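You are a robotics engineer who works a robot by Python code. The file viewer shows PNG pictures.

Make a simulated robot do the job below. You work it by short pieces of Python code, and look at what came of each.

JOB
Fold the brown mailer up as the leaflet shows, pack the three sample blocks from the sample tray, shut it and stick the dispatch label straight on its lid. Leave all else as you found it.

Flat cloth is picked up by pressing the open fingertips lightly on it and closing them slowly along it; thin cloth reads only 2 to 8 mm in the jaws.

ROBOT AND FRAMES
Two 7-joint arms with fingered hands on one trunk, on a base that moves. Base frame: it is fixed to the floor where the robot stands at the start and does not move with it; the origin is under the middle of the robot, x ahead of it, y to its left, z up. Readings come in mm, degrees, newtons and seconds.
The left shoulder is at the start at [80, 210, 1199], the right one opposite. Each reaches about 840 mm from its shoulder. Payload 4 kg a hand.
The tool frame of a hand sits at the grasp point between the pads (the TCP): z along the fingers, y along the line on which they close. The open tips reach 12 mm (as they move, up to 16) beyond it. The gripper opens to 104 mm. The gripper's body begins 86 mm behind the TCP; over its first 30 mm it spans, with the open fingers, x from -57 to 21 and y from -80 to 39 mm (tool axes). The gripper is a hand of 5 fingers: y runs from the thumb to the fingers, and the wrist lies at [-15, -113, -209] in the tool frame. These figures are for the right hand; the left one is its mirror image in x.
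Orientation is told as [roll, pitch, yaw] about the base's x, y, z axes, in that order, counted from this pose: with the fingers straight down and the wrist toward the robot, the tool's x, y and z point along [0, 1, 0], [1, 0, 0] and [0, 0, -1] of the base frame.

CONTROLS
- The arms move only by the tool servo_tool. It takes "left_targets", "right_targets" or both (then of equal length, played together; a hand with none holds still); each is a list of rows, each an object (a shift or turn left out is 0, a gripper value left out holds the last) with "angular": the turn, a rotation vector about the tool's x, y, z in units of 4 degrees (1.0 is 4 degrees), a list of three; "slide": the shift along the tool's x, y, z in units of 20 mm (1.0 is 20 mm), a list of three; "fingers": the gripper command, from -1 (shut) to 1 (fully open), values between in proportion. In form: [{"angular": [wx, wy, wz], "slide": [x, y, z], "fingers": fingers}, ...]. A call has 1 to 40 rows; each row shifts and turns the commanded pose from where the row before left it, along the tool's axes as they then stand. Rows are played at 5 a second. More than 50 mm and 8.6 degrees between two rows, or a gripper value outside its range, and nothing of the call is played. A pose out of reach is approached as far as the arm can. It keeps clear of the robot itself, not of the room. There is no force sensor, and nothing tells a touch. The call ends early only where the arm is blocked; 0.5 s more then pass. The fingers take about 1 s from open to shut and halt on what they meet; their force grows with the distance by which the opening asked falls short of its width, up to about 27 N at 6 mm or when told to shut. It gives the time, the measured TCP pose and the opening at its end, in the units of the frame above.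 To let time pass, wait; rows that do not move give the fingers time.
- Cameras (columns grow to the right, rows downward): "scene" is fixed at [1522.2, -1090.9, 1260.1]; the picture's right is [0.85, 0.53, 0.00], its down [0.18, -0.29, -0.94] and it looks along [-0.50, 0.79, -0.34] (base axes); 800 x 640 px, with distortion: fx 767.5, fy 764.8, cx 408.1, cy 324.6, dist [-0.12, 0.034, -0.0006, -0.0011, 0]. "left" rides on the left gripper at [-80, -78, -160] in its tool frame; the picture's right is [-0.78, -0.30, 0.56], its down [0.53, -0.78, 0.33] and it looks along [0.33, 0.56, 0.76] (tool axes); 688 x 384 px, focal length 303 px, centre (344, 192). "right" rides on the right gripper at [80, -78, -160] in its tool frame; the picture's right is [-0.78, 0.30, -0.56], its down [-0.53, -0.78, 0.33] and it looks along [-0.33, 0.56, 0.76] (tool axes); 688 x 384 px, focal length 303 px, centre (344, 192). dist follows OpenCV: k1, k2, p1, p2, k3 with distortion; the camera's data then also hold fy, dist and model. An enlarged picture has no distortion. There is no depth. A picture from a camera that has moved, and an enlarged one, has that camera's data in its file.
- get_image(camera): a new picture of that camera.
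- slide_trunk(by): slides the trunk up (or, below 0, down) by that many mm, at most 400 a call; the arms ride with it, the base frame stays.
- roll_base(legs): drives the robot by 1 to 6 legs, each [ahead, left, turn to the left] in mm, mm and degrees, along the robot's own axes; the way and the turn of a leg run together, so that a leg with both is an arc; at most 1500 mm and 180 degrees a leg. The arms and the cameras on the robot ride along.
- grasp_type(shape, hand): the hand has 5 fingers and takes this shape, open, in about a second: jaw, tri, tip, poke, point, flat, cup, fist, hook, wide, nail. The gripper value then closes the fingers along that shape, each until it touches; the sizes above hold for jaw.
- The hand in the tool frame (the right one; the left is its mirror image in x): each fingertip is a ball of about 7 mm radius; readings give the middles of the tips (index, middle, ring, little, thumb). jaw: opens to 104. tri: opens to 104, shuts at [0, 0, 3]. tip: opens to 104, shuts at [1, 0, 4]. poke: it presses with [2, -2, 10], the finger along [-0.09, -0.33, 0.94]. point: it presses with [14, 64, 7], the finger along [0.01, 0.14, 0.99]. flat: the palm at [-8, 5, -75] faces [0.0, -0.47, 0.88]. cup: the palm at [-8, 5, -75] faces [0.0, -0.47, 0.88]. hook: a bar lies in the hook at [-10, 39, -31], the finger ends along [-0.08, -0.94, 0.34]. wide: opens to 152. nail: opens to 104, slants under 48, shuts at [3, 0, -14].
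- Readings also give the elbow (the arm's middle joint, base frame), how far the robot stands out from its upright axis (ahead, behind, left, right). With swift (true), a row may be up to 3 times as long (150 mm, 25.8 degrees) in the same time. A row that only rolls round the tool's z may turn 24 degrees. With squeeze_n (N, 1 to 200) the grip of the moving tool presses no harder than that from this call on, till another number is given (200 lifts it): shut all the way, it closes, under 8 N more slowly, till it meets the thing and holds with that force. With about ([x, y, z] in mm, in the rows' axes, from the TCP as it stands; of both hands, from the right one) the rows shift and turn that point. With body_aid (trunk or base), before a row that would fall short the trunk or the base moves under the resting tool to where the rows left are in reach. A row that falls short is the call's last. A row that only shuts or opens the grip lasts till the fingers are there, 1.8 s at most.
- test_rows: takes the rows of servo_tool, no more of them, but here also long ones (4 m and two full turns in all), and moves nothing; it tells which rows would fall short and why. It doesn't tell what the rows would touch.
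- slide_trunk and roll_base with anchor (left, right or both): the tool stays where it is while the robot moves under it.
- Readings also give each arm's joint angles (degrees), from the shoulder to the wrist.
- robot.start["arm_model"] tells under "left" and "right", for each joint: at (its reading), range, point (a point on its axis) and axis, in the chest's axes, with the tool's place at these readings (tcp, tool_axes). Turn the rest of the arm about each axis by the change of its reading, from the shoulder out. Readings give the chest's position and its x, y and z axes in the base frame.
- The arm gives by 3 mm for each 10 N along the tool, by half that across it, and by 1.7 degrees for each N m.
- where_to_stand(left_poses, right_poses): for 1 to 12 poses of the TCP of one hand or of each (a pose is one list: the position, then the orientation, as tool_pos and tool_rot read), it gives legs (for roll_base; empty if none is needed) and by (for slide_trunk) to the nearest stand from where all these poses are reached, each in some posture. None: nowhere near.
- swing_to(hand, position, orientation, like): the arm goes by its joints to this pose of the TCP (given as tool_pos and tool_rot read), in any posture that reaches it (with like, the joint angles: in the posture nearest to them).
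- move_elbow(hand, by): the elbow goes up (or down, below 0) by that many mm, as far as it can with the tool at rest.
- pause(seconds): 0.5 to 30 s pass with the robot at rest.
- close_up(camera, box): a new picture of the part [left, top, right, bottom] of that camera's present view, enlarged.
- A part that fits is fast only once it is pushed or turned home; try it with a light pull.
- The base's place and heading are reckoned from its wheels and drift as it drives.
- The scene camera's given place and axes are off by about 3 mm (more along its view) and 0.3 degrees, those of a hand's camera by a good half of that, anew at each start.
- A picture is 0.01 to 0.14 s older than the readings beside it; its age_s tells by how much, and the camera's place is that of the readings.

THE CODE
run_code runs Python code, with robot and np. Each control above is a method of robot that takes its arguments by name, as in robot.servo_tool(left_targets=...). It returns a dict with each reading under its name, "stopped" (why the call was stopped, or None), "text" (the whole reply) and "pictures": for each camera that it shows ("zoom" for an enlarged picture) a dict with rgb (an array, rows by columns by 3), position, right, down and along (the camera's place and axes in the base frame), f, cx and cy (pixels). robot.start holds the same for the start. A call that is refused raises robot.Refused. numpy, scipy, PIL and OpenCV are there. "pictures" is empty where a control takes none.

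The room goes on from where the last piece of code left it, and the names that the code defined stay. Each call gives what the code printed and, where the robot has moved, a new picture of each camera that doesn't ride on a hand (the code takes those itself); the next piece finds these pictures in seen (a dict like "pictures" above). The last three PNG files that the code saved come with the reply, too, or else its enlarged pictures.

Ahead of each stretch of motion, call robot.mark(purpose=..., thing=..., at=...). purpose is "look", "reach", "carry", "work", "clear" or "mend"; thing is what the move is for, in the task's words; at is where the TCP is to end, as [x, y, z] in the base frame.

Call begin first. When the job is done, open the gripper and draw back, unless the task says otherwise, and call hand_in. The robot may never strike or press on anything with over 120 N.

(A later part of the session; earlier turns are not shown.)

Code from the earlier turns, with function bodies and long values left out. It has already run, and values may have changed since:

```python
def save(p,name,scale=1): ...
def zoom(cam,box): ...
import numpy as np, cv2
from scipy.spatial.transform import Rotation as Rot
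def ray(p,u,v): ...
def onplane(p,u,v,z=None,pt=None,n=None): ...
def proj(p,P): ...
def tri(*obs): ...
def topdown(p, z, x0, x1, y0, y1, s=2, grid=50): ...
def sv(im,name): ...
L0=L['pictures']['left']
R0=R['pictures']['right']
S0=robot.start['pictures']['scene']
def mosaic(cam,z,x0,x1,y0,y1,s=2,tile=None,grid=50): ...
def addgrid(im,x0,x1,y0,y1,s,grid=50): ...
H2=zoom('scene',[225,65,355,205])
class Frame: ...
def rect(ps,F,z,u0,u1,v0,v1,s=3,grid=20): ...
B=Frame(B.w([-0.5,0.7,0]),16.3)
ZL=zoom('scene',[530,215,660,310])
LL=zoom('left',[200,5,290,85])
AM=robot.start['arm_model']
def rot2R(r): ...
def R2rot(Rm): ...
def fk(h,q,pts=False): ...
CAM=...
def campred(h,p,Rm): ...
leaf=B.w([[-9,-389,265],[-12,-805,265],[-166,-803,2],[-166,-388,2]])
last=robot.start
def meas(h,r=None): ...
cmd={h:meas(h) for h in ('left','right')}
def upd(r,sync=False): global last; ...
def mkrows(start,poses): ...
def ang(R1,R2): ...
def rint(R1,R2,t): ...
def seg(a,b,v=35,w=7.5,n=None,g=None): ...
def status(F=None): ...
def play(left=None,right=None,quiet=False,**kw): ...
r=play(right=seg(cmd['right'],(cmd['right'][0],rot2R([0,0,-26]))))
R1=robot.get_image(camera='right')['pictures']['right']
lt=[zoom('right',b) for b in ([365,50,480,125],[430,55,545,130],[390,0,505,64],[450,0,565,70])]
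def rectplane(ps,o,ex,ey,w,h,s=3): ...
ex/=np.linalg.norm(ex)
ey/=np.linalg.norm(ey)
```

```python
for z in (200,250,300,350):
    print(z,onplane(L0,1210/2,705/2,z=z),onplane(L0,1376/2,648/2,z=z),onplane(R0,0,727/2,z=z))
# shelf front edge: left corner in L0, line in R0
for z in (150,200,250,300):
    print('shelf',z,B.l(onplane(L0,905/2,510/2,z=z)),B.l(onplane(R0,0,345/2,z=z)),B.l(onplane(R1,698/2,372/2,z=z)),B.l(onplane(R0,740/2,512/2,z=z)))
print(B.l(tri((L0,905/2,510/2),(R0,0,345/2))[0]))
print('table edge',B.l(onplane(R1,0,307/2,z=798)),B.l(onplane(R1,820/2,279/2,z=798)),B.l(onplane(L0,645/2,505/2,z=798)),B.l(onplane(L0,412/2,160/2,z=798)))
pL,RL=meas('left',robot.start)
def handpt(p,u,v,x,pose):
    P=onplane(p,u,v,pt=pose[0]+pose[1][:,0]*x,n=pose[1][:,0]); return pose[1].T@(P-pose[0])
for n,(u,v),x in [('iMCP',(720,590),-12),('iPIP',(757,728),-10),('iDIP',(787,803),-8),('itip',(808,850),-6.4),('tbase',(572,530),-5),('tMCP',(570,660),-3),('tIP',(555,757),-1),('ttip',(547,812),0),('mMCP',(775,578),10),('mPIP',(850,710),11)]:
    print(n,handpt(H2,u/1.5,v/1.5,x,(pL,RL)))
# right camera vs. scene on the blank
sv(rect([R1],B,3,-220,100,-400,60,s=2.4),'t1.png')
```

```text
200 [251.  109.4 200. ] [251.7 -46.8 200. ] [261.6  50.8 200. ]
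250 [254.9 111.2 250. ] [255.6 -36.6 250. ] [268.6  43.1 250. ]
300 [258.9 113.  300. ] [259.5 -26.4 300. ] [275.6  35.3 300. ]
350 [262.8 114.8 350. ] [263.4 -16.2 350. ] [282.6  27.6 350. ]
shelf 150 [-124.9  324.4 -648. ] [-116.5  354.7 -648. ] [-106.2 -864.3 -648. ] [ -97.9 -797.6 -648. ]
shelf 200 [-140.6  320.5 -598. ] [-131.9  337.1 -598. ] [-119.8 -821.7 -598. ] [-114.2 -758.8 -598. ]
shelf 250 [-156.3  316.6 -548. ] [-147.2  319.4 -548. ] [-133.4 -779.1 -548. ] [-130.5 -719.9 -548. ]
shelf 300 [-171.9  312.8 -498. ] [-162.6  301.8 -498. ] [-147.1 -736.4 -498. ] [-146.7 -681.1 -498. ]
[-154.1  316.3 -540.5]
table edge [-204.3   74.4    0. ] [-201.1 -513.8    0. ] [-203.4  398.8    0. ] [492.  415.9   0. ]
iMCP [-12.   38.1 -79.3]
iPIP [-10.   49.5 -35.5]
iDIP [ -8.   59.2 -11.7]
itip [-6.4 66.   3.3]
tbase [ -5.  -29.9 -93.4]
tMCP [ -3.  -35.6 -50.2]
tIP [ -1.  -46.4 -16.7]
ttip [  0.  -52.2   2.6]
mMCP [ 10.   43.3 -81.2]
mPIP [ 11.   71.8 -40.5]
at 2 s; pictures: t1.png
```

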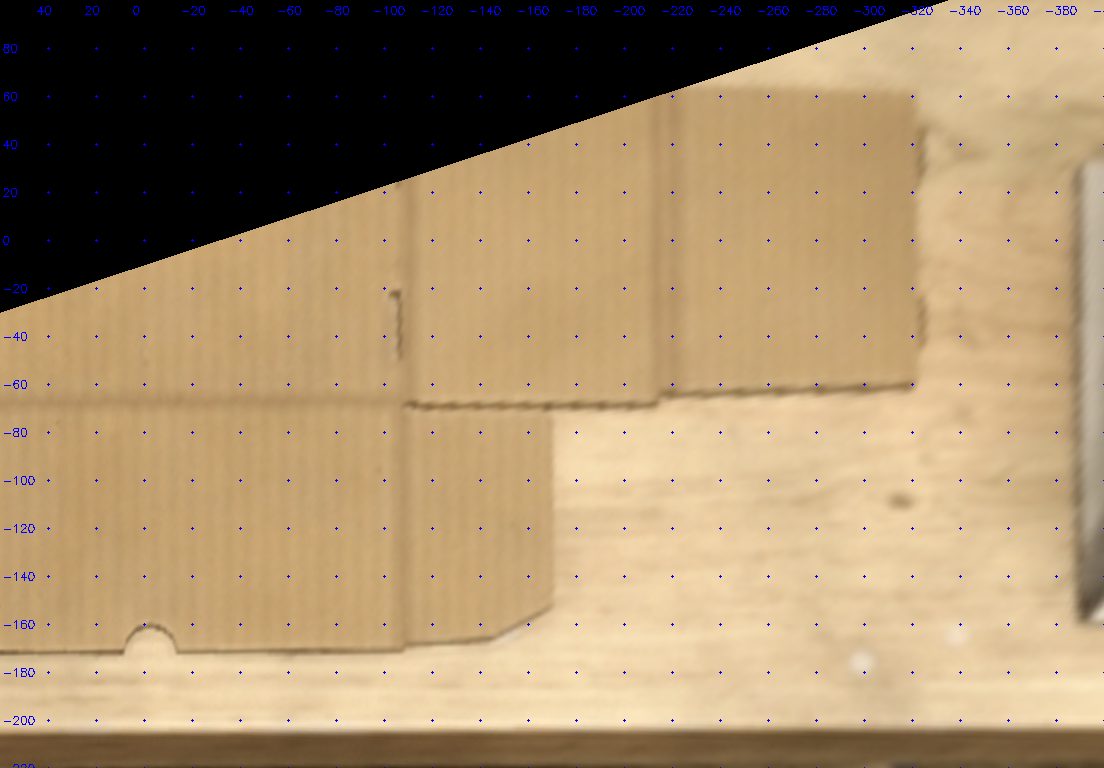

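```python
import time
def _rodr(a,t):
    K=np.array([[0,-a[2],a[1]],[a[2],0,-a[0]],[-a[1],a[0],0]]); return np.eye(3)+np.sin(t)*K+(1-np.cos(t))*K@K
_M={h:dict(ax=np.array(AM[h]['axis'])/np.linalg.norm(AM[h]['axis'],axis=1)[:,None],pt=np.array(AM[h]['point']),at=np.array(AM[h]['at']),tcp=np.array(AM[h]['tcp']),T=np.array(AM[h]['tool_axes']).T,rng=np.array(AM[h]['range'])) for h in AM}
def fkf(h,q):
    m=_M[h]; Rm=np.eye(3); t=np.zeros(3); P=np.zeros((7,3));A=np.zeros((7,3)); dq=np.radians(np.array(q)-m['at'])
    for i in range(7):
        a=m['ax'][i];p=m['pt'][i]; P[i]=Rm@p+t; A[i]=Rm@a; Ri=_rodr(a,dq[i]); t=Rm@(p-Ri@p)+t; Rm=Rm@Ri
    return Rm@m['tcp']+t,Rm@m['T'],P,A
def ik(h,p,Rm,q0,it=60,center=0.15):
    rng=_M[h]['rng']; q=np.array(q0,float); mid=rng.mean(1); half=(rng[:,1]-rng[:,0])/2
    for k in range(it):
        tcp,Rt,P,A=fkf(h,q)
        E=Rm@Rt.T; e=np.r_[(p-tcp)/300,cv2.Rodrigues(E)[0].ravel()]
        J=np.vstack([np.cross(A,tcp-P).T/300,A.T])
        Ji=J.T@np.linalg.inv(J@J.T+1e-3*np.eye(6))
        z=-((q-mid)/half)**5*center*(k<it-10)
        dq=Ji@e+(np.eye(7)-Ji@J)@z
        dq*=min(1,0.35/max(np.abs(dq).max(),1e-9))
        q=np.clip(q+np.degrees(dq),rng[:,0],rng[:,1])
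    tcp,Rt,P,A=fkf(h,q)
    return q,np.linalg.norm(p-tcp),ang(Rm,Rt),P
def chk(h,pos,rot,chest,q0=None):
    # pos, rot, chest in table axes, robot square to the table
    q0=q0 if q0 is not None else [10,30,-10 if h=='right' else 10,90,0,-70,0]
    q,e,ea,P=ik(h,np.array(pos,float)-np.array(chest),rot2R(rot),q0)
    return '%s %s %s e=%.0f/%.0f q=%s elb=%s'%(h[0],pos,rot,e,ea,q.round(),(P[3]+chest).round())
for chest in ([-480,0,400],[-470,0,330],[-500,0,480]):
    print(chest)
    for h,pos,rot in [('left',[-15,10,13],[0,0,-90]),('left',[-5,30,13],[0,0,-60]),('right',[-160,-50,10],[0,-15,0]),('right',[-160,-50,10],[0,0,0]),('right',[-50,-50,90],[0,0,20]),('right',[272,-112,0],[0,0,-10]),('right',[272,-112,0],[0,10,-10]),('right',[170,-112,190],[0,-20,0]),('right',[0,-112,210],[0,-20,0]),('right',[0,-107,50],[0,0,90]),('right',[0,-107,180],[0,0,90]),('right',[0,-107,50],[0,0,-90]),('right',[-50,-200,0],[0,-10,0])]:
        print(chk(h,pos,rot,np.array(chest)))
```

```text
[-480, 0, 400]
l [-15, 10, 13] [0, 0, -90] e=0/0 q=[  8.  31. -30.  76.  49. -88. -64.] elb=[-264.  238.  135.]
l [-5, 30, 13] [0, 0, -60] e=0/0 q=[ -0.  20. -15.  88.  30. -80. -42.] elb=[-317.  215.  112.]
r [-160, -50, 10] [0, -15, 0] e=0/0 q=[ -9. -30. -34. 118. -53. -54.  50.] elb=[-561. -246.  147.]
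r [-160, -50, 10] [0, 0, 0] e=0/0 q=[ -6. -17. -34. 120. -31. -76.  36.] elb=[-502. -232.  117.]
r [-50, -50, 90] [0, 0, 20] e=0/0 q=[ -4.  13. -21. 114.   1. -90.   7.] elb=[-352. -214.  104.]
r [272, -112, 0] [0, 0, -10] e=22/3 q=[-10.  72. -11.   2.  -9. -38.  33.] elb=[-128. -163.  288.]
r [272, -112, 0] [0, 10, -10] e=37/1 q=[ -9.  72.  -8.   6.  -2. -53.  24.] elb=[-126. -169.  290.]
r [170, -112, 190] [0, -20, 0] e=0/0 q=[ -3.  39. -12.  87.  -7. -71.  16.] elb=[-227. -204.  156.]
r [0, -112, 210] [0, -20, 0] e=0/0 q=[ -9.  20. -13. 125. -15. -91.  15.] elb=[-317. -202.  112.]
r [0, -107, 50] [0, 0, 90] e=0/0 q=[ 33.  42. -53.  78.  68. -90. -66.] elb=[-251. -329.  170.]
r [0, -107, 180] [0, 0, 90] e=0/0 q=[ 39.  66. -64.  84.  92. -88. -50.] elb=[-201. -394.  273.]
r [0, -107, 50] [0, 0, -90] e=0/0 q=[ -61.   50.   60.   71.  -80. -100.   89.] elb=[-310.   -6.  200.]
r [-50, -200, 0] [0, -10, 0] e=0/0 q=[ 13. -13.  -9. 113.   1. -53.  -5.] elb=[-489. -194.  113.]
[-470, 0, 330]
l [-15, 10, 13] [0, 0, -90] e=0/0 q=[ 16.  39. -42.  85.  58. -92. -52.] elb=[-225.  271.   88.]
l [-5, 30, 13] [0, 0, -60] e=0/0 q=[  5.  26. -22.  97.  33. -90. -33.] elb=[-279.  227.   52.]
r [-160, -50, 10] [0, -15, 0] e=0/0 q=[ -9. -26. -42. 130. -52. -69.  43.] elb=[-533. -247.   67.]
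r [-160, -50, 10] [0, 0, 0] e=0/0 q=[ -9.  -7. -39. 130. -31. -95.  36.] elb=[-443. -231.   35.]
r [-50, -50, 90] [0, 0, 20] e=0/0 q=[  -3.   25.  -24.  120.    5. -106.   11.] elb=[-281. -212.   51.]
r [272, -112, 0] [0, 0, -10] e=0/0 q=[ -8.  64. -10.  28.  -7. -58.  27.] elb=[-134. -176.  181.]
r [272, -112, 0] [0, 10, -10] e=52/7 q=[-10.  82.  -8.   2.  -2. -53.  24.] elb=[-102. -163.  271.]
r [170, -112, 190] [0, -20, 0] e=0/0 q=[ -4.  48. -11.  91.  -5. -82.  14.] elb=[-184. -199.  114.]
r [0, -112, 210] [0, -20, 0] e=0/0 q=[ -21.   36.   -1.  127.  -18. -107.    7.] elb=[-243. -154.   75.]
r [0, -107, 50] [0, 0, 90] e=0/0 q=[ 39.  54. -63.  85.  81. -89. -55.] elb=[-218. -374.  148.]
r [0, -107, 180] [0, 0, 90] e=0/0 q=[ 40.  78. -64.  86. 103. -89. -44.] elb=[-180. -411.  261.]
r [0, -107, 50] [0, 0, -90] e=0/0 q=[-68.  65.  74.  78. -99. -95.  81.] elb=[-307.   48.  201.]
r [-50, -200, 0] [0, -10, 0] e=0/0 q=[ 12.  -9. -10. 125.   1. -69.  -3.] elb=[-459. -199.   37.]
[-500, 0, 480]
l [-15, 10, 13] [0, 0, -90] e=0/0 q=[  1.  31. -22.  59.  47. -78. -77.] elb=[-285.  219.  213.]
l [-5, 30, 13] [0, 0, -60] e=0/0 q=[ -3.  20. -12.  72.  32. -67. -51.] elb=[-339.  210.  192.]
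r [-160, -50, 10] [0, -15, 0] e=0/0 q=[  1. -28. -33. 102. -57. -39.  56.] elb=[-579. -219.  223.]
r [-160, -50, 10] [0, 0, 0] e=0/0 q=[ -5. -17. -30. 105. -31. -60.  40.] elb=[-524. -229.  198.]
r [-50, -50, 90] [0, 0, 20] e=0/0 q=[ -2.   7. -21. 103.   0. -73.   4.] elb=[-403. -216.  180.]
r [272, -112, 0] [0, 0, -10] e=272/30 q=[-13.  79. -13.   2. -16. -19.  43.] elb=[-138. -149.  405.]
r [272, -112, 0] [0, 10, -10] e=85/5 q=[ -9.  68.  -8.   6.  -3. -45.  25.] elb=[-154. -170.  352.]
r [170, -112, 190] [0, -20, 0] e=0/0 q=[ -3.  34. -13.  77.  -9. -56.  19.] elb=[-269. -207.  222.]
r [0, -112, 210] [0, -20, 0] e=0/0 q=[ -3.   8. -17. 117. -16. -71.  19.] elb=[-397. -214.  181.]
r [0, -107, 50] [0, 0, 90] e=0/0 q=[ 24.  36. -40.  63.  59. -85. -79.] elb=[-277. -288.  229.]
r [0, -107, 180] [0, 0, 90] e=0/0 q=[ 33.  53. -57.  76.  77. -89. -61.] elb=[-237. -352.  291.]
r [0, -107, 50] [0, 0, -90] e=0/0 q=[ -45.   39.   33.   56.  -56. -101.  104.] elb=[-303.  -77.  238.]
r [-50, -200, 0] [0, -10, 0] e=0/0 q=[ 13. -11.  -9.  96.   2. -39.  -6.] elb=[-498. -196.  190.]
at 2 s; pictures: none, as the robot has not moved
```

```python
def leg_to(xy,head):
    x,y,hd=last['robot x, y, heading']; d=Rot.from_euler('z',-hd,degrees=True).as_matrix()[:2,:2]@(np.array(xy[:2])-[x,y])
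    t=np.radians(head-hd)
    V=np.eye(2) if abs(t)<1e-4 else np.array([[np.sin(t)/t,-(1-np.cos(t))/t],[(1-np.cos(t))/t,np.sin(t)/t]])
    a=np.linalg.solve(V,d); return [float(a[0]),float(a[1]),float(head-hd)]
tgt=B.w([-480,0,0]); lg=leg_to(tgt,16.3); print(tgt,lg)
robot.mark(purpose='reach',thing='brown mailer',at=[float(x) for x in B.w([-78,220,172])])
r=upd(robot.roll_base(legs=[lg]),sync=True); print(r['text']); status()
L2=robot.get_image(camera='left')['pictures']['left']; R2=robot.get_image(camera='right')['pictures']['right']
save(L2,'l.png',2); save(R2,'r.png',2)
```

```text
[ 348.1 -109.2  798. ] [330.4464914836507, -160.7358702789491, 16.3]
time: 4.8
left_tool_pos: [670.1, 220.2, 970.1]
left_tool_rot: [0.0, 0.2, 16.9]
left_grip_width: 103.7
left_shape: jaw
left_fingertips: [[-6.4, 57.9, 2.3], [11.2, 58.9, 4.1], [28.6, 60.0, -0.2], [42.4, 56.9, -19.4], [0.2, -59.3, 1.8]]
left_joint angles: [2.3, 19.0, 6.0, 131.7, 3.6, -113.9, -6.1]
left_elbow: [440.7, 137.3, 909.2]
right_tool_pos: [857.3, -145.4, 1011.1]
right_tool_rot: [0.0, 0.1, -8.8]
right_grip_width: 103.6
right_shape: jaw
right_fingertips: [[6.5, 57.8, 3.3], [-10.9, 59.1, 4.1], [-28.1, 58.8, -0.1], [-42.8, 57.4, -18.9], [-0.6, -59.2, 2.4]]
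right_joint angles: [37.7, 65.0, -66.2, 114.5, 32.4, -115.6, 72.5]
right_elbow: [731.6, -399.9, 1063.6]
trunk travel left (down, up): [-574.0, 266.0]
robot x, y, heading: [349.7, -109.3, 16.8]
stands out: [542.0, 270.0, 285.0, 463.0]
chest position: [353.2, -108.8, 1198.7]
chest axes: [[0.9567, 0.291, -0.0028], [-0.291, 0.9567, 0.0005], [0.0028, 0.0004, 1.0]]
left tcp [-78.5 225.8 172.1] err [0. 0. 0.] aerr 0.0 w 103.7 jaw q [   2.   19.    6.  132.    4. -114.   -6.] elb [-322.  211.  111.]
right tcp [  -1.4 -177.7  213.1] err [0. 0. 0.] aerr 0.0 w 103.6 jaw q [  38.   65.  -66.  114.   32. -116.   72.] elb [-194. -387.  266.]
at 5 s; pictures: scene, l.png, r.png
```

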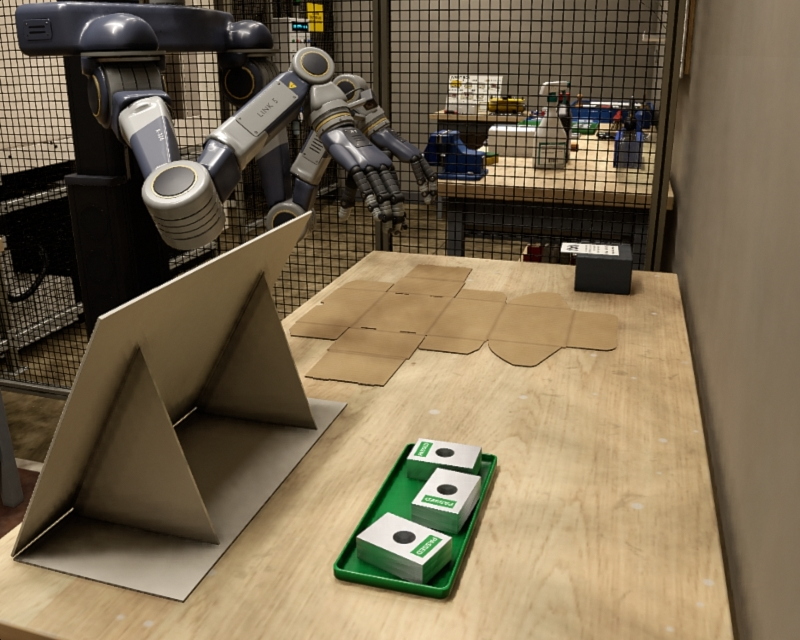

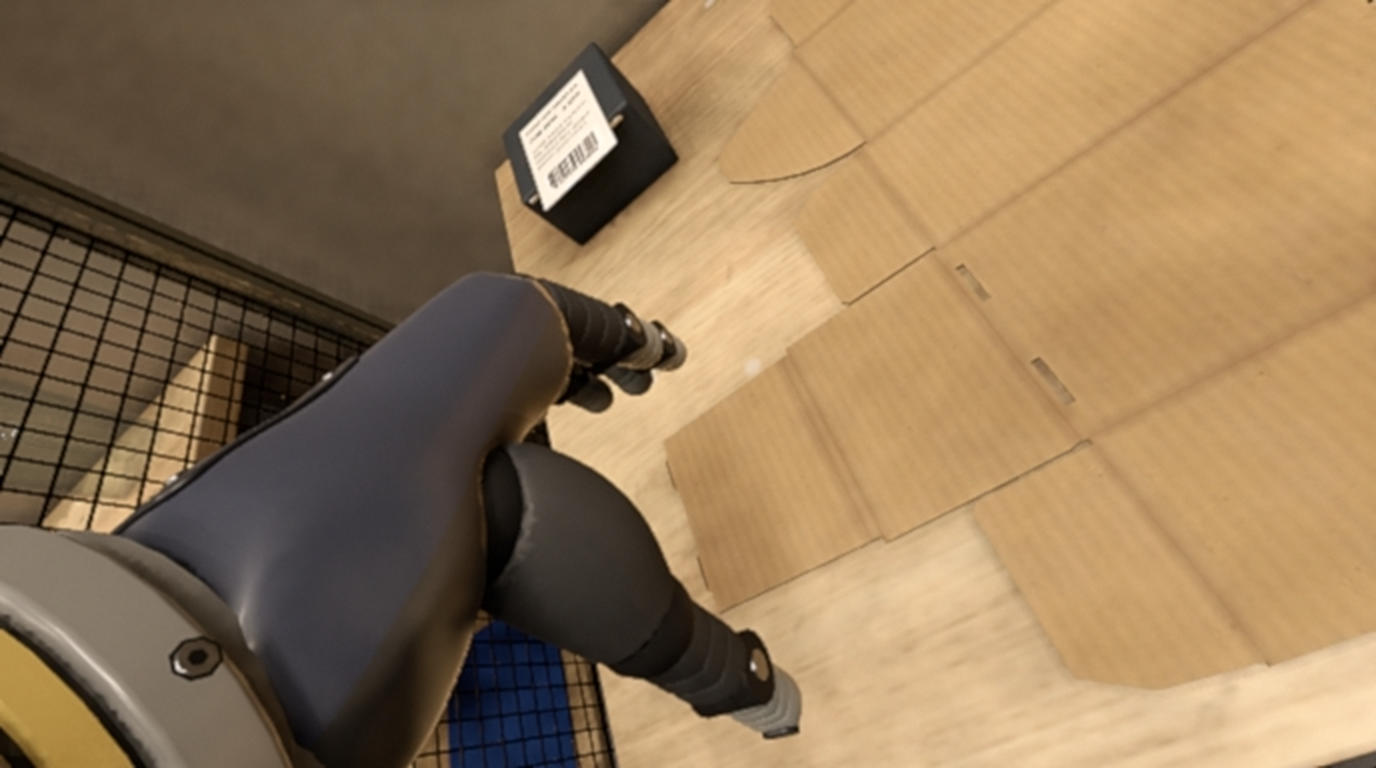

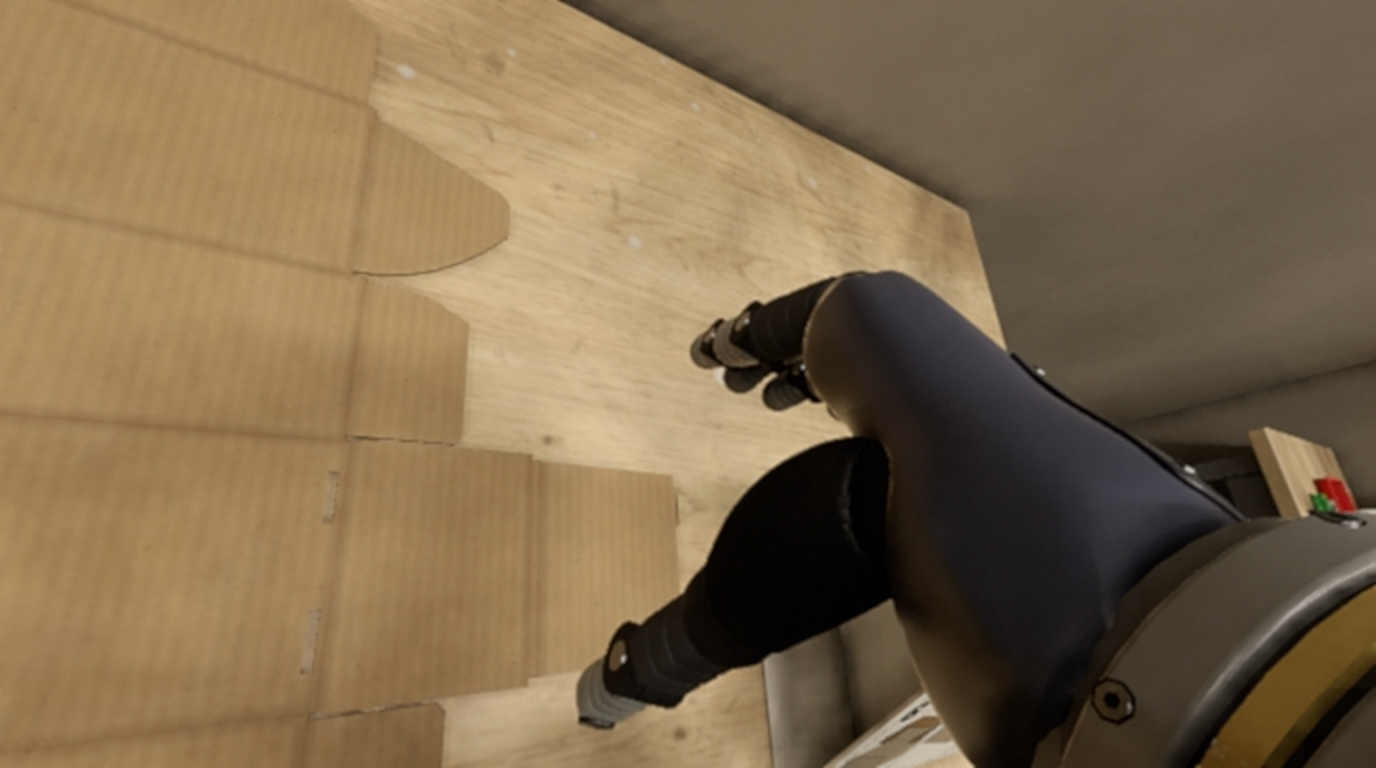

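```python
def tilesof(cam,nx=3,ny=3,ov=10):
    W,H=(688,384); out=[]
    for i in range(nx):
        for j in range(ny):
            out.append(zoom(cam,[max(0,i*W/nx-ov),max(0,j*H/ny-ov),min(W,(i+1)*W/nx+ov),min(H,(j+1)*H/ny+ov)]))
    return out
TL2=tilesof('left'); TR2=tilesof('right')
sv(rect(TL2,B,3,-220,320,-20,340,s=2.6),'t1.png')
sv(rect(TR2,B,3,-120,400,-340,20,s=2.6),'t2.png')
```

```text
at 5 s; pictures: t1.png, t2.png
```

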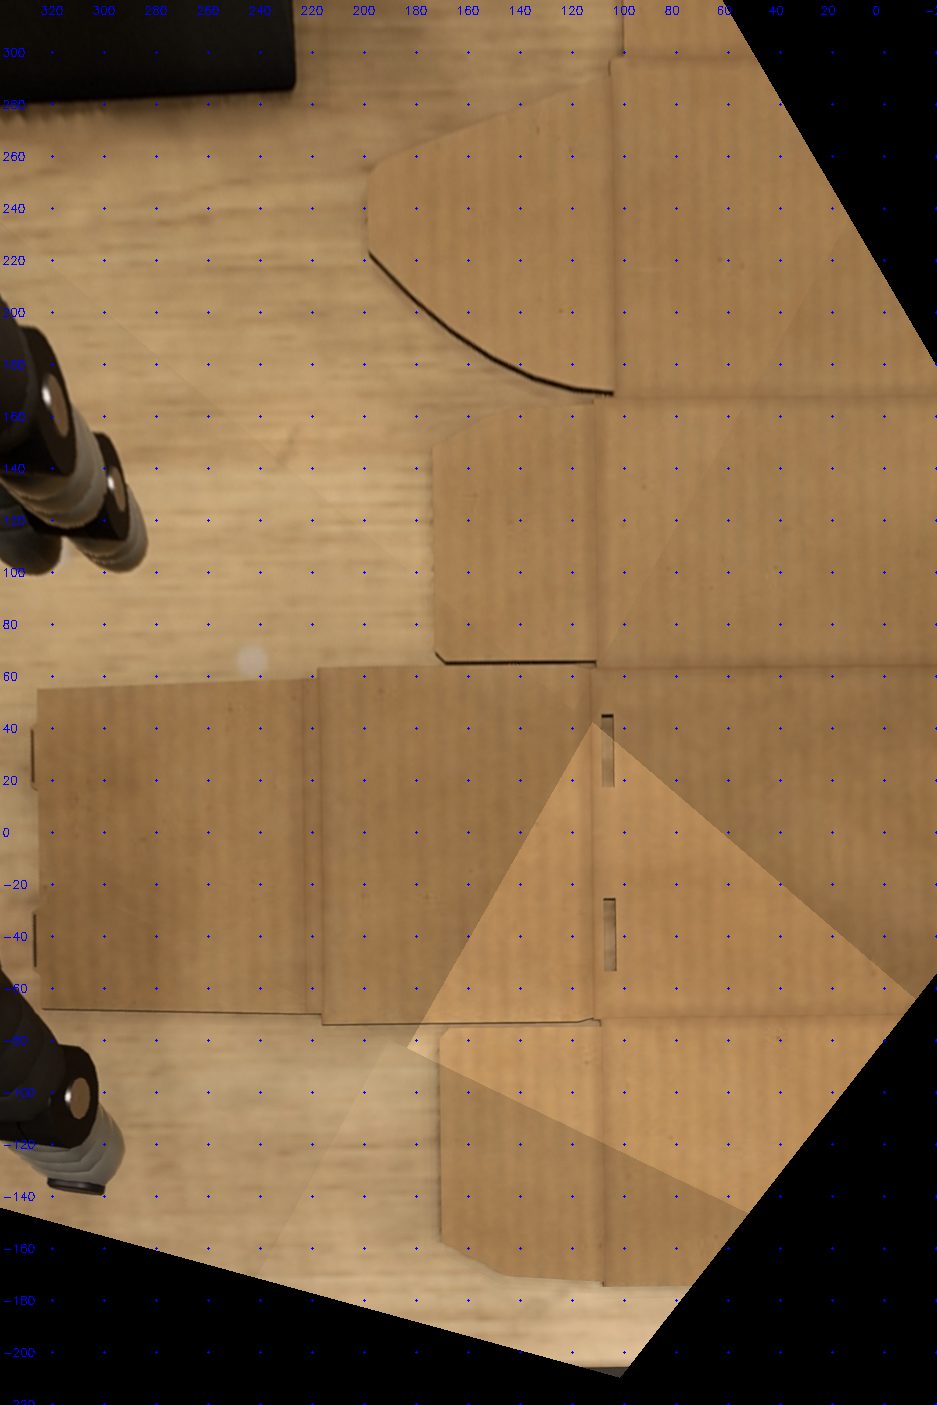

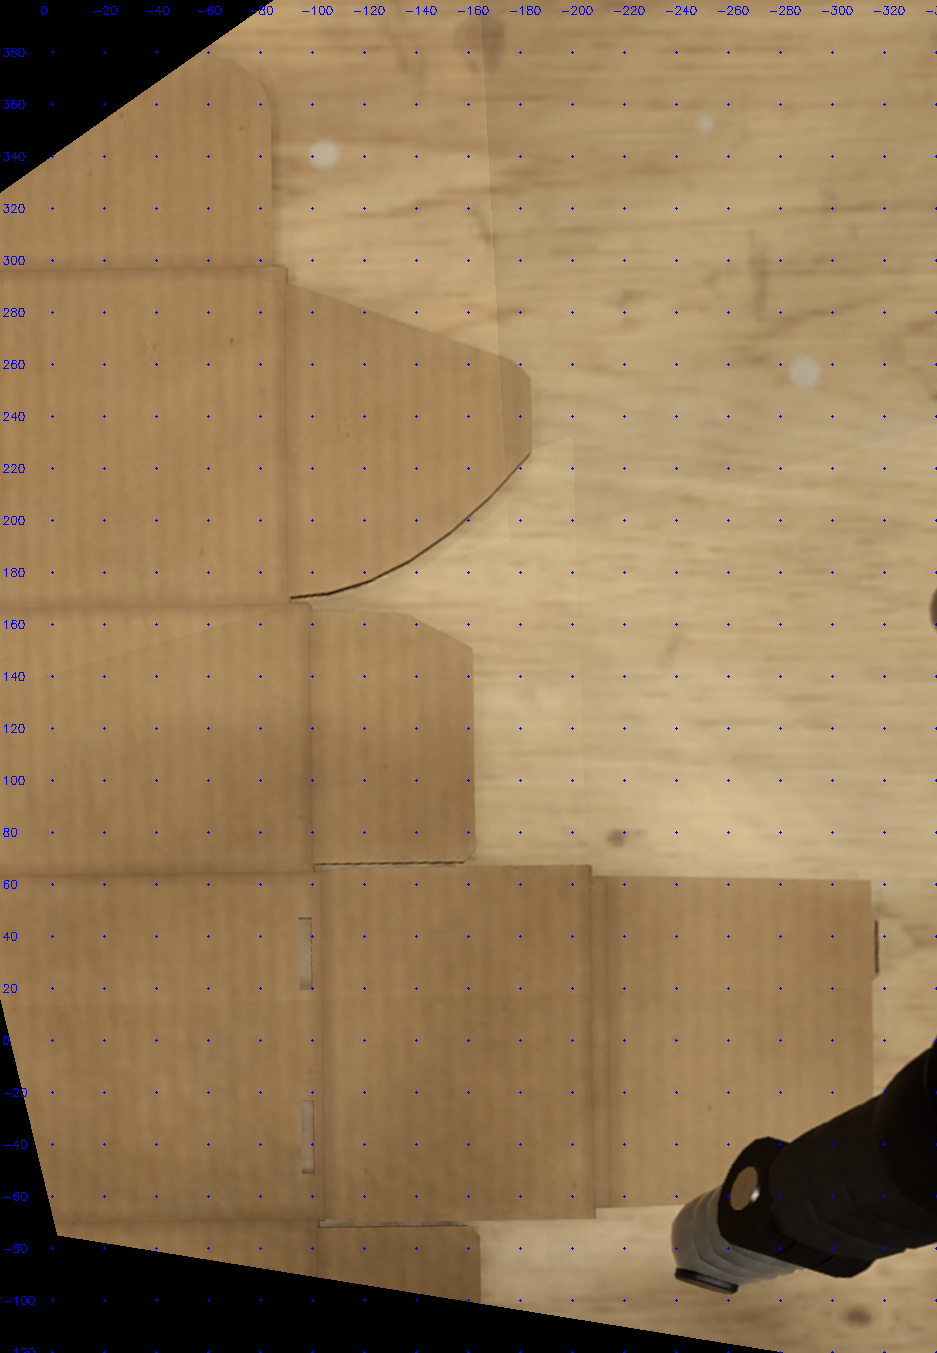

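```python
Bs=Frame(B.o.copy(),B.deg)          # table frame as the scene camera has it
B=Frame(B.w([-2.9,4.2,0]),16.3+0.66)
T=Frame(B.o.copy(),B.deg)           # table frame in the present odometry
def fixscene(p):
    q=dict(p); M=T.R@Bs.R.T
    q['position']=T.w(Bs.l(p['position']))
    for k in ('right','down','along'): q[k]=M@np.array(p[k])
    return q
def szoom(box): return fixscene(zoom('scene',box))
print('fence foot',Bs.l(onplane(L0,830/2,722/2,z=0)),Bs.l(onplane(L0,440/2,762/2,z=60)))
robot.mark(purpose='reach',thing='brown mailer',at=[float(x) for x in meas('right')[0]])
r=upd(robot.grasp_type(shape='nail',hand='right')); print(r['right_fingertips'],r['right_grip_width']); status()
save(szoom([320,130,440,240]),'z1.png',1.5)
```

```text
fence foot [-246.3  686.4 -798. ] [ 234.1 1534.7 -738. ]
[[0.3, 58.3, 2.6], [-9.1, -3.1, -43.0], [-25.4, -7.6, -50.4], [-36.8, -9.1, -55.8], [-0.6, -59.2, 2.4]] 97.8
left tcp [-73.3 221.8 171.2] err [-0.2 -0.7 -0.9] aerr 0.1 w 103.7 jaw q [   2.   19.    6.  132.    4. -114.   -6.] elb [-314.  210.  110.]
right tcp [  -1.6 -182.2  215. ] err [-0.9 -0.3  1.9] aerr 0.0 w 97.8 nail q [  38.   65.  -66.  115.   32. -116.   73.] elb [-195. -389.  266.]
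at 6 s; pictures: scene, z1.png
```

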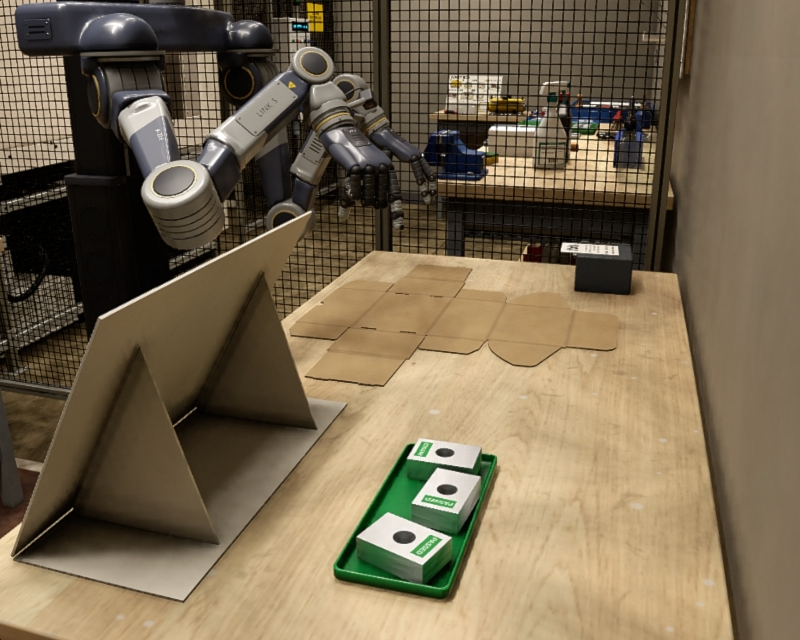

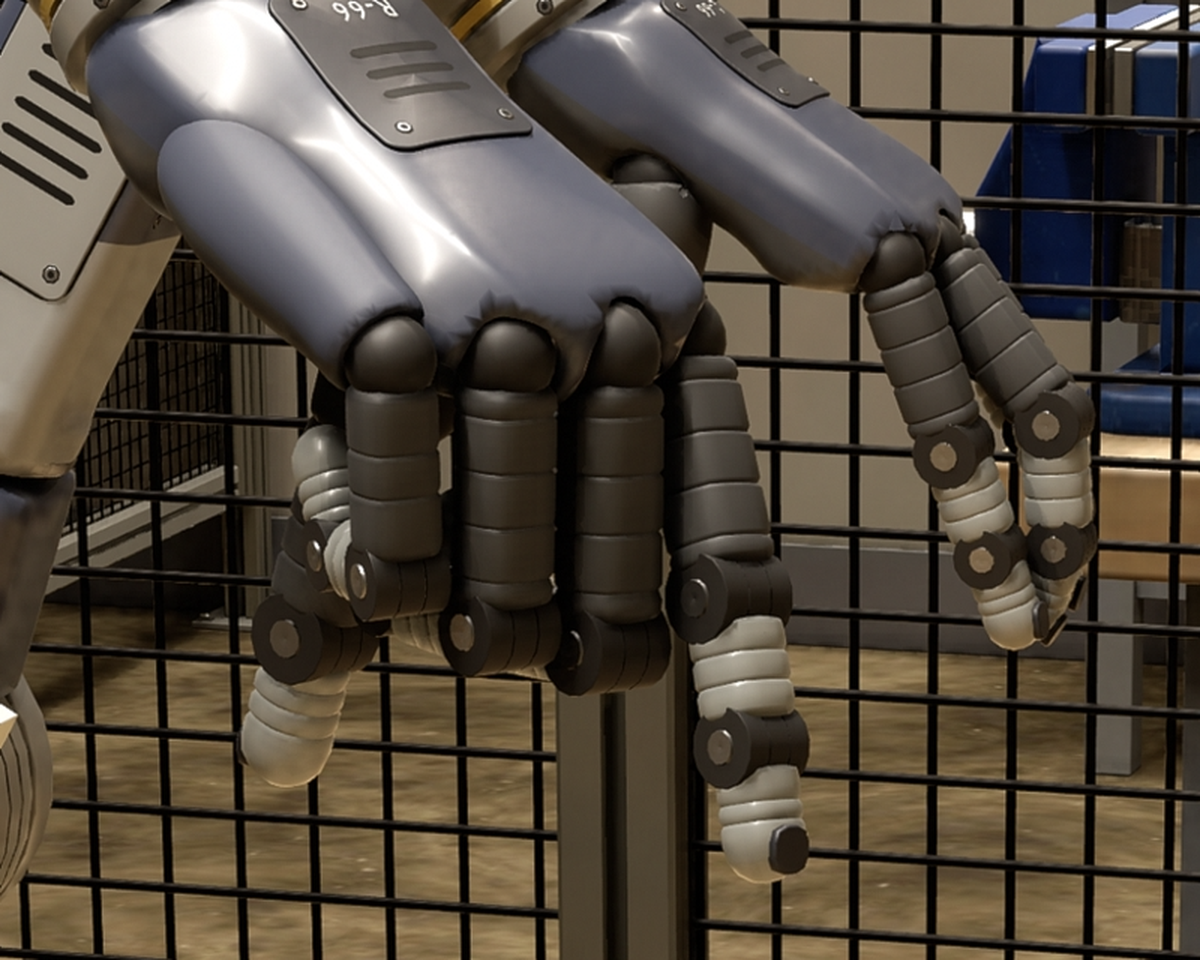

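```python
def pose(F,p,rot): return (F.w(p), F.R@rot2R(rot))
def gcmd(w,mx=104.): return float(np.clip(2*w/mx-1,-1,1))
def both(l,r):
    return dict(left=l,right=r)
def path(h,wps,v=40,w=7.5,n=None,g=None,smooth=True):
    """flowing path from the commanded pose through poses wps; n rows in all if given"""
    P=[cmd[h]]+[tuple(x[:2]) for x in wps]
    c=np.array([max(np.linalg.norm(b[0]-a[0])/v,ang(a[1],b[1])/w,1e-3) for a,b in zip(P,P[1:])]); S=np.r_[0,np.cumsum(c)]
    n=n or max(1,int(np.ceil(S[-1]-1e-6))); out=[]
    for k in range(1,n+1):
        s=S[-1]*k/n; i=min(np.searchsorted(S,s-1e-9)-1,len(c)-1); i=max(i,0); t=(s-S[i])/c[i]
        out.append((P[i][0]+(P[i+1][0]-P[i][0])*t,rint(P[i][1],P[i+1][1],t),g))
    return out
def test(left=None,right=None):
    a={}
    n=max(len(left or []),len(right or []))
    for h,x in (('left',left),('right',right)):
        if x: a[h+'_targets']=mkrows(cmd[h],(list(x)+[(x[-1][0],x[-1][1],None)]*(n-len(x)))[:40])
    r=robot.test_rows(**a); print('TEST',r['text'][:700]); return r
for h in cmd: cmd[h]=meas(h)
lp=path('left',[pose(T,[-45,60,70],[0,0,0]),pose(T,[-40,25,24],[0,0,0])],n=8)
rp=path('right',[pose(T,[190,-100,70],[0,12,-10])],n=8,g=gcmd(24))
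test(lp,rp)
robot.mark(purpose='reach',thing='brown mailer',at=[float(x) for x in lp[-1][0]])
r=play(lp,rp); print(r['right_fingertips'],r['right_grip_width'],r['left_fingertips'])
c=proj(fixscene(S0),meas('right')[0])[0]; save(szoom([c[0]-65,c[1]-70,c[0]+65,c[1]+35]),'z1.png',1.5)
L3=robot.get_image(camera='left')['pictures']['left']; R3=robot.get_image(camera='right')['pictures']['right']
save(L3,'l.png',2); save(R3,'r.png',2)
```

```text
TEST every row is in reach
left fingertips at the last pose, as now bent (base frame): [[815.0, 53.0, 820.0], [811.0, 70.0, 819.0], [807.0, 86.0, 823.0], [800.0, 100.0, 842.0], [701.0, 25.0, 821.0]]
right fingertips at the last pose, as now bent (base frame): [[1072.0, -6.0, 853.0], [1023.0, -21.0, 914.0], [1024.0, -37.0, 922.0], [1025.0, -48.0, 929.0], [957.0, -20.0, 877.0]]
left tcp [-38.9  26.7  24.7] err [1.1 1.7 0.7] aerr 0.1 w 103.7 jaw q [-23.   9. -14. 104. -19. -82.  34.] elb [-371.  206.  102.]
right tcp [ 191.2 -100.4   67.1] err [ 1.2 -0.4 -2.9] aerr 0.3 w 23.3 nail q [ 10.  68. -66.  46.  40. -72.  44.] elb [-129. -273.  282.]
[[2.7, 18.5, -14.1], [-9.0, -4.3, -46.8], [-24.8, -6.9, -55.5], [-37.5, -7.7, -60.7], [2.1, -20.1, -14.8]] 23.3 [[-6.4, 57.9, 2.3], [11.2, 58.9, 4.1], [28.6, 60.0, -0.2], [42.4, 56.9, -19.4], [0.2, -59.3, 1.8]]
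at 11 s; pictures: scene, z1.png, l.png, r.png
```

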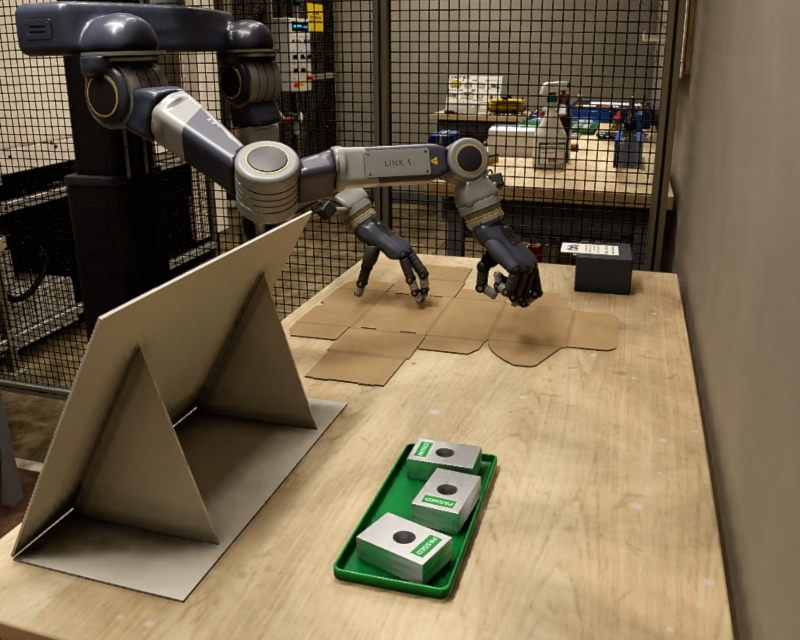

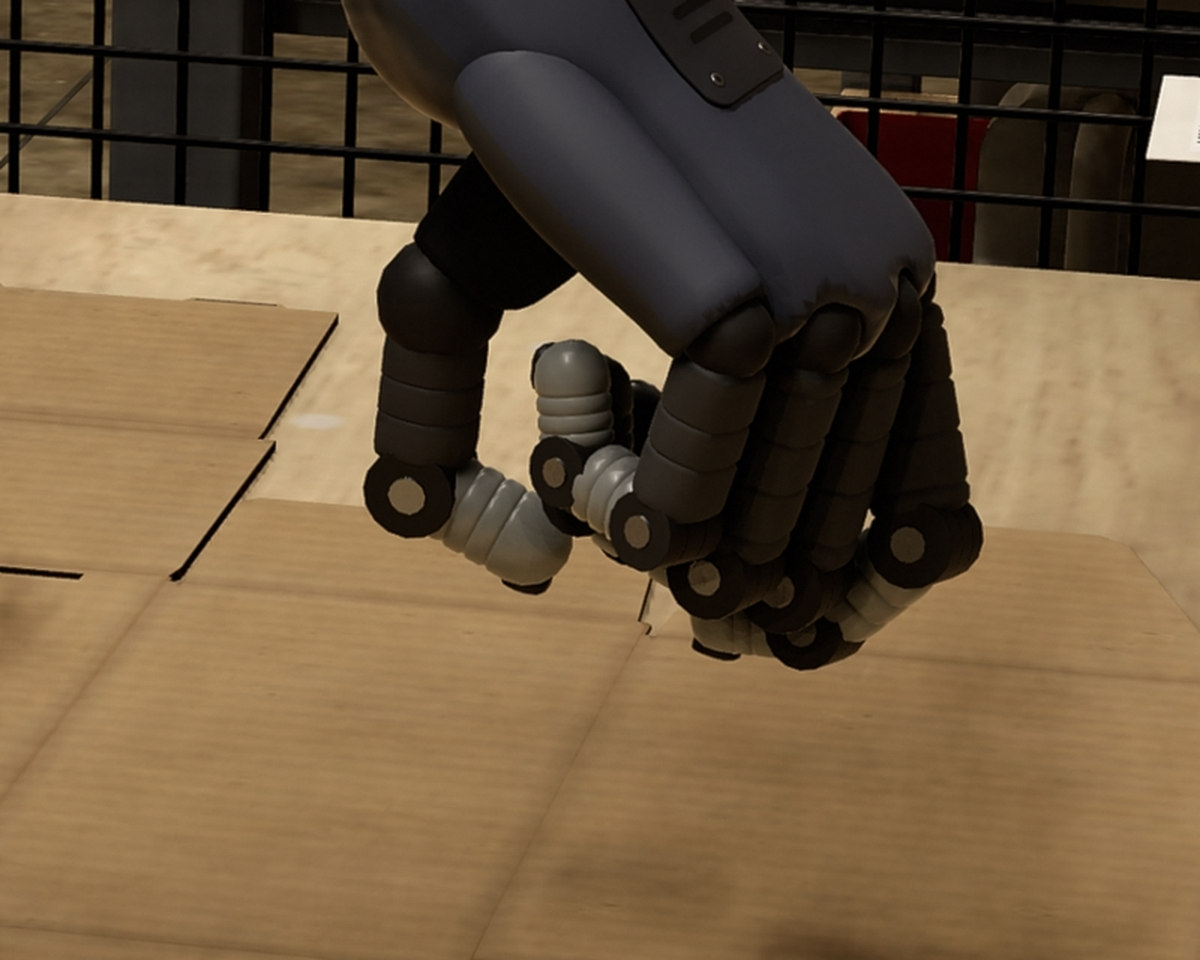

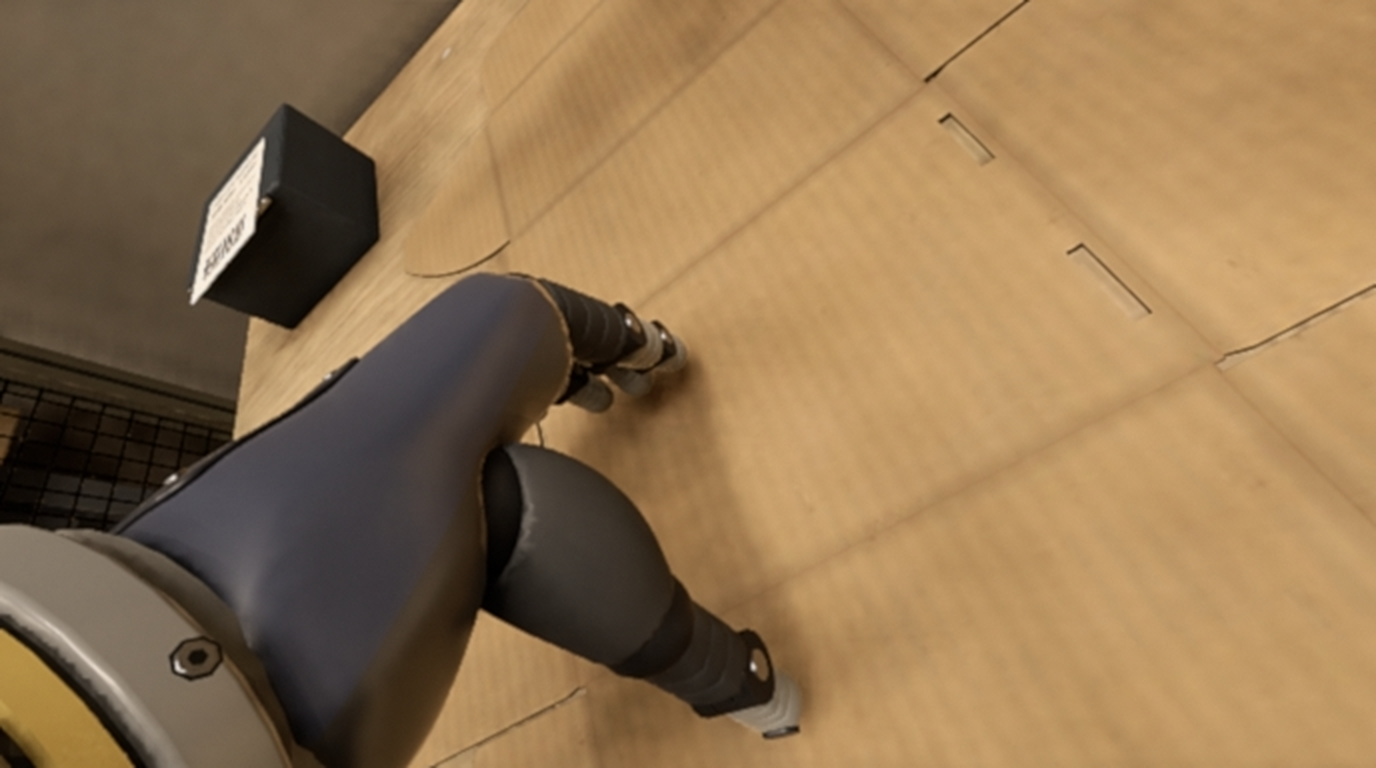

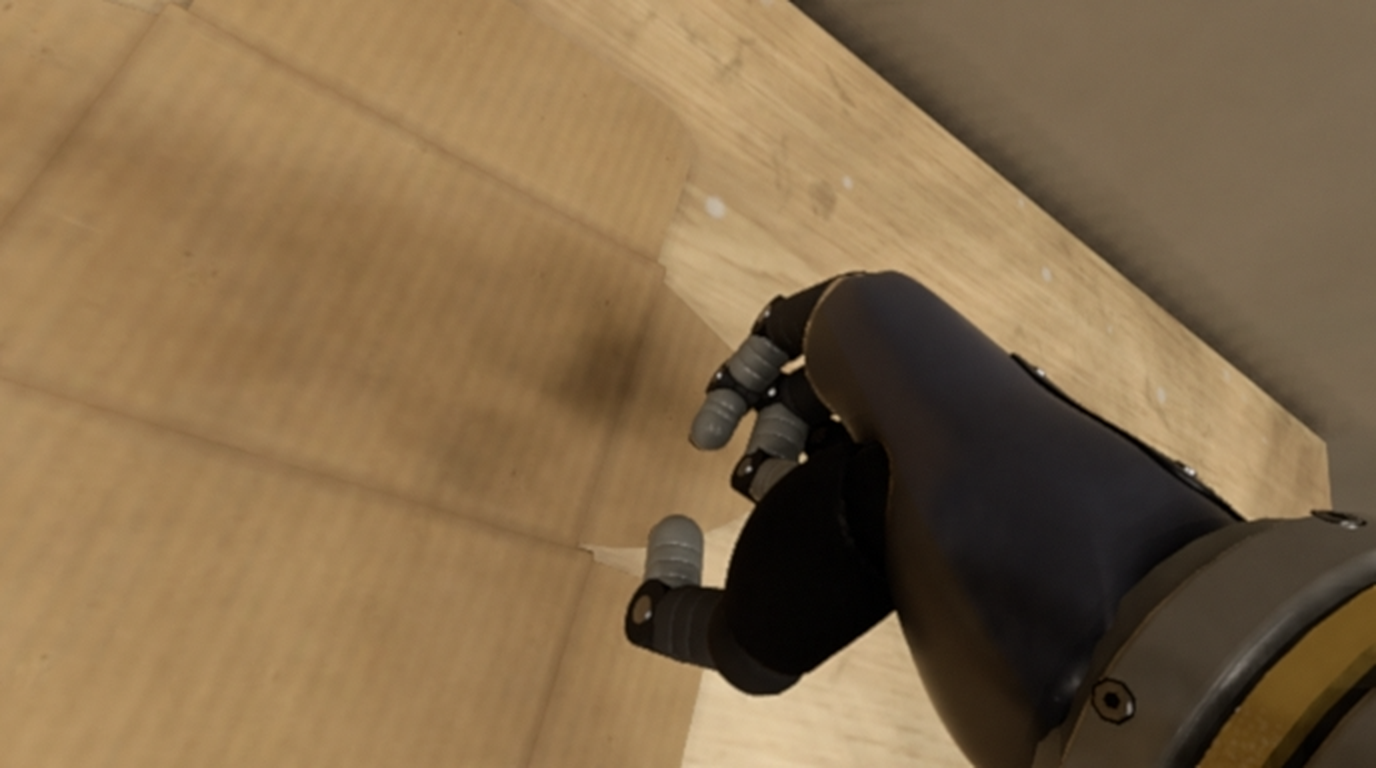

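```python
def tips(h,r=None):
    r=r or last; p,Rm=meas(h,r); return p+np.array(r[h+'_fingertips'])@Rm.T
tp=tips('right'); c=proj(fixscene(S0),(tp[0]+tp[4])/2)[0]
Z=szoom([c[0]-36,c[1]-32,c[0]+36,c[1]+25]); 
p,Rm=meas('right')
# side view on the plane x=2.5 of the tool
im=rectplane([Z],p+Rm@np.array([2.5,-65,-60]),Rm[:,1],Rm[:,2],130,70,10); im=np.ascontiguousarray(im)
for y in range(-60,65,10):
    for z in range(-60,10,10): cv2.drawMarker(im,((y+65)*10,(z+60)*10),(0,0,255),cv2.MARKER_CROSS,6,1)
for t in np.array(last['right_fingertips'])[[0,4]]: cv2.circle(im,(int((t[1]+65)*10),int((t[2]+60)*10)),70,(255,0,0),1)
sv(im,'t1.png')
c=proj(R3,(tp[0]+tp[4])/2)[0]; Zr=zoom('right',[c[0]-55,c[1]-45,c[0]+55,c[1]+45]); im=np.ascontiguousarray(cv2.resize(Zr['rgb'],None,fx=2,fy=2,interpolation=cv2.INTER_CUBIC))
for t in tp[[0,4]]:
    uv=proj(Zr,t)[0]*2+0.5; rr=7/np.linalg.norm(t-Zr['position'])*Zr['f']*2; cv2.circle(im,(int(uv[0]),int(uv[1])),int(rr),(255,0,0),1)
sv(im,'t2.png')
tl=tips('left'); c=proj(fixscene(S0),(tl[0]+tl[4])/2)[0]; Z=szoom([c[0]-60,c[1]-60,c[0]+60,c[1]+35]); im=np.ascontiguousarray(cv2.resize(Z['rgb'],None,fx=1.5,fy=1.5,interpolation=cv2.INTER_CUBIC))
for t in tl:
    uv=proj(Z,t)[0]*1.5+0.25; rr=7/np.linalg.norm(t-Z['position'])*Z['f']*1.5; cv2.circle(im,(int(uv[0]),int(uv[1])),int(rr),(255,0,0),1)
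sv(im,'t3.png')
```

```text
at 11 s; pictures: t1.png, t2.png, t3.png
```

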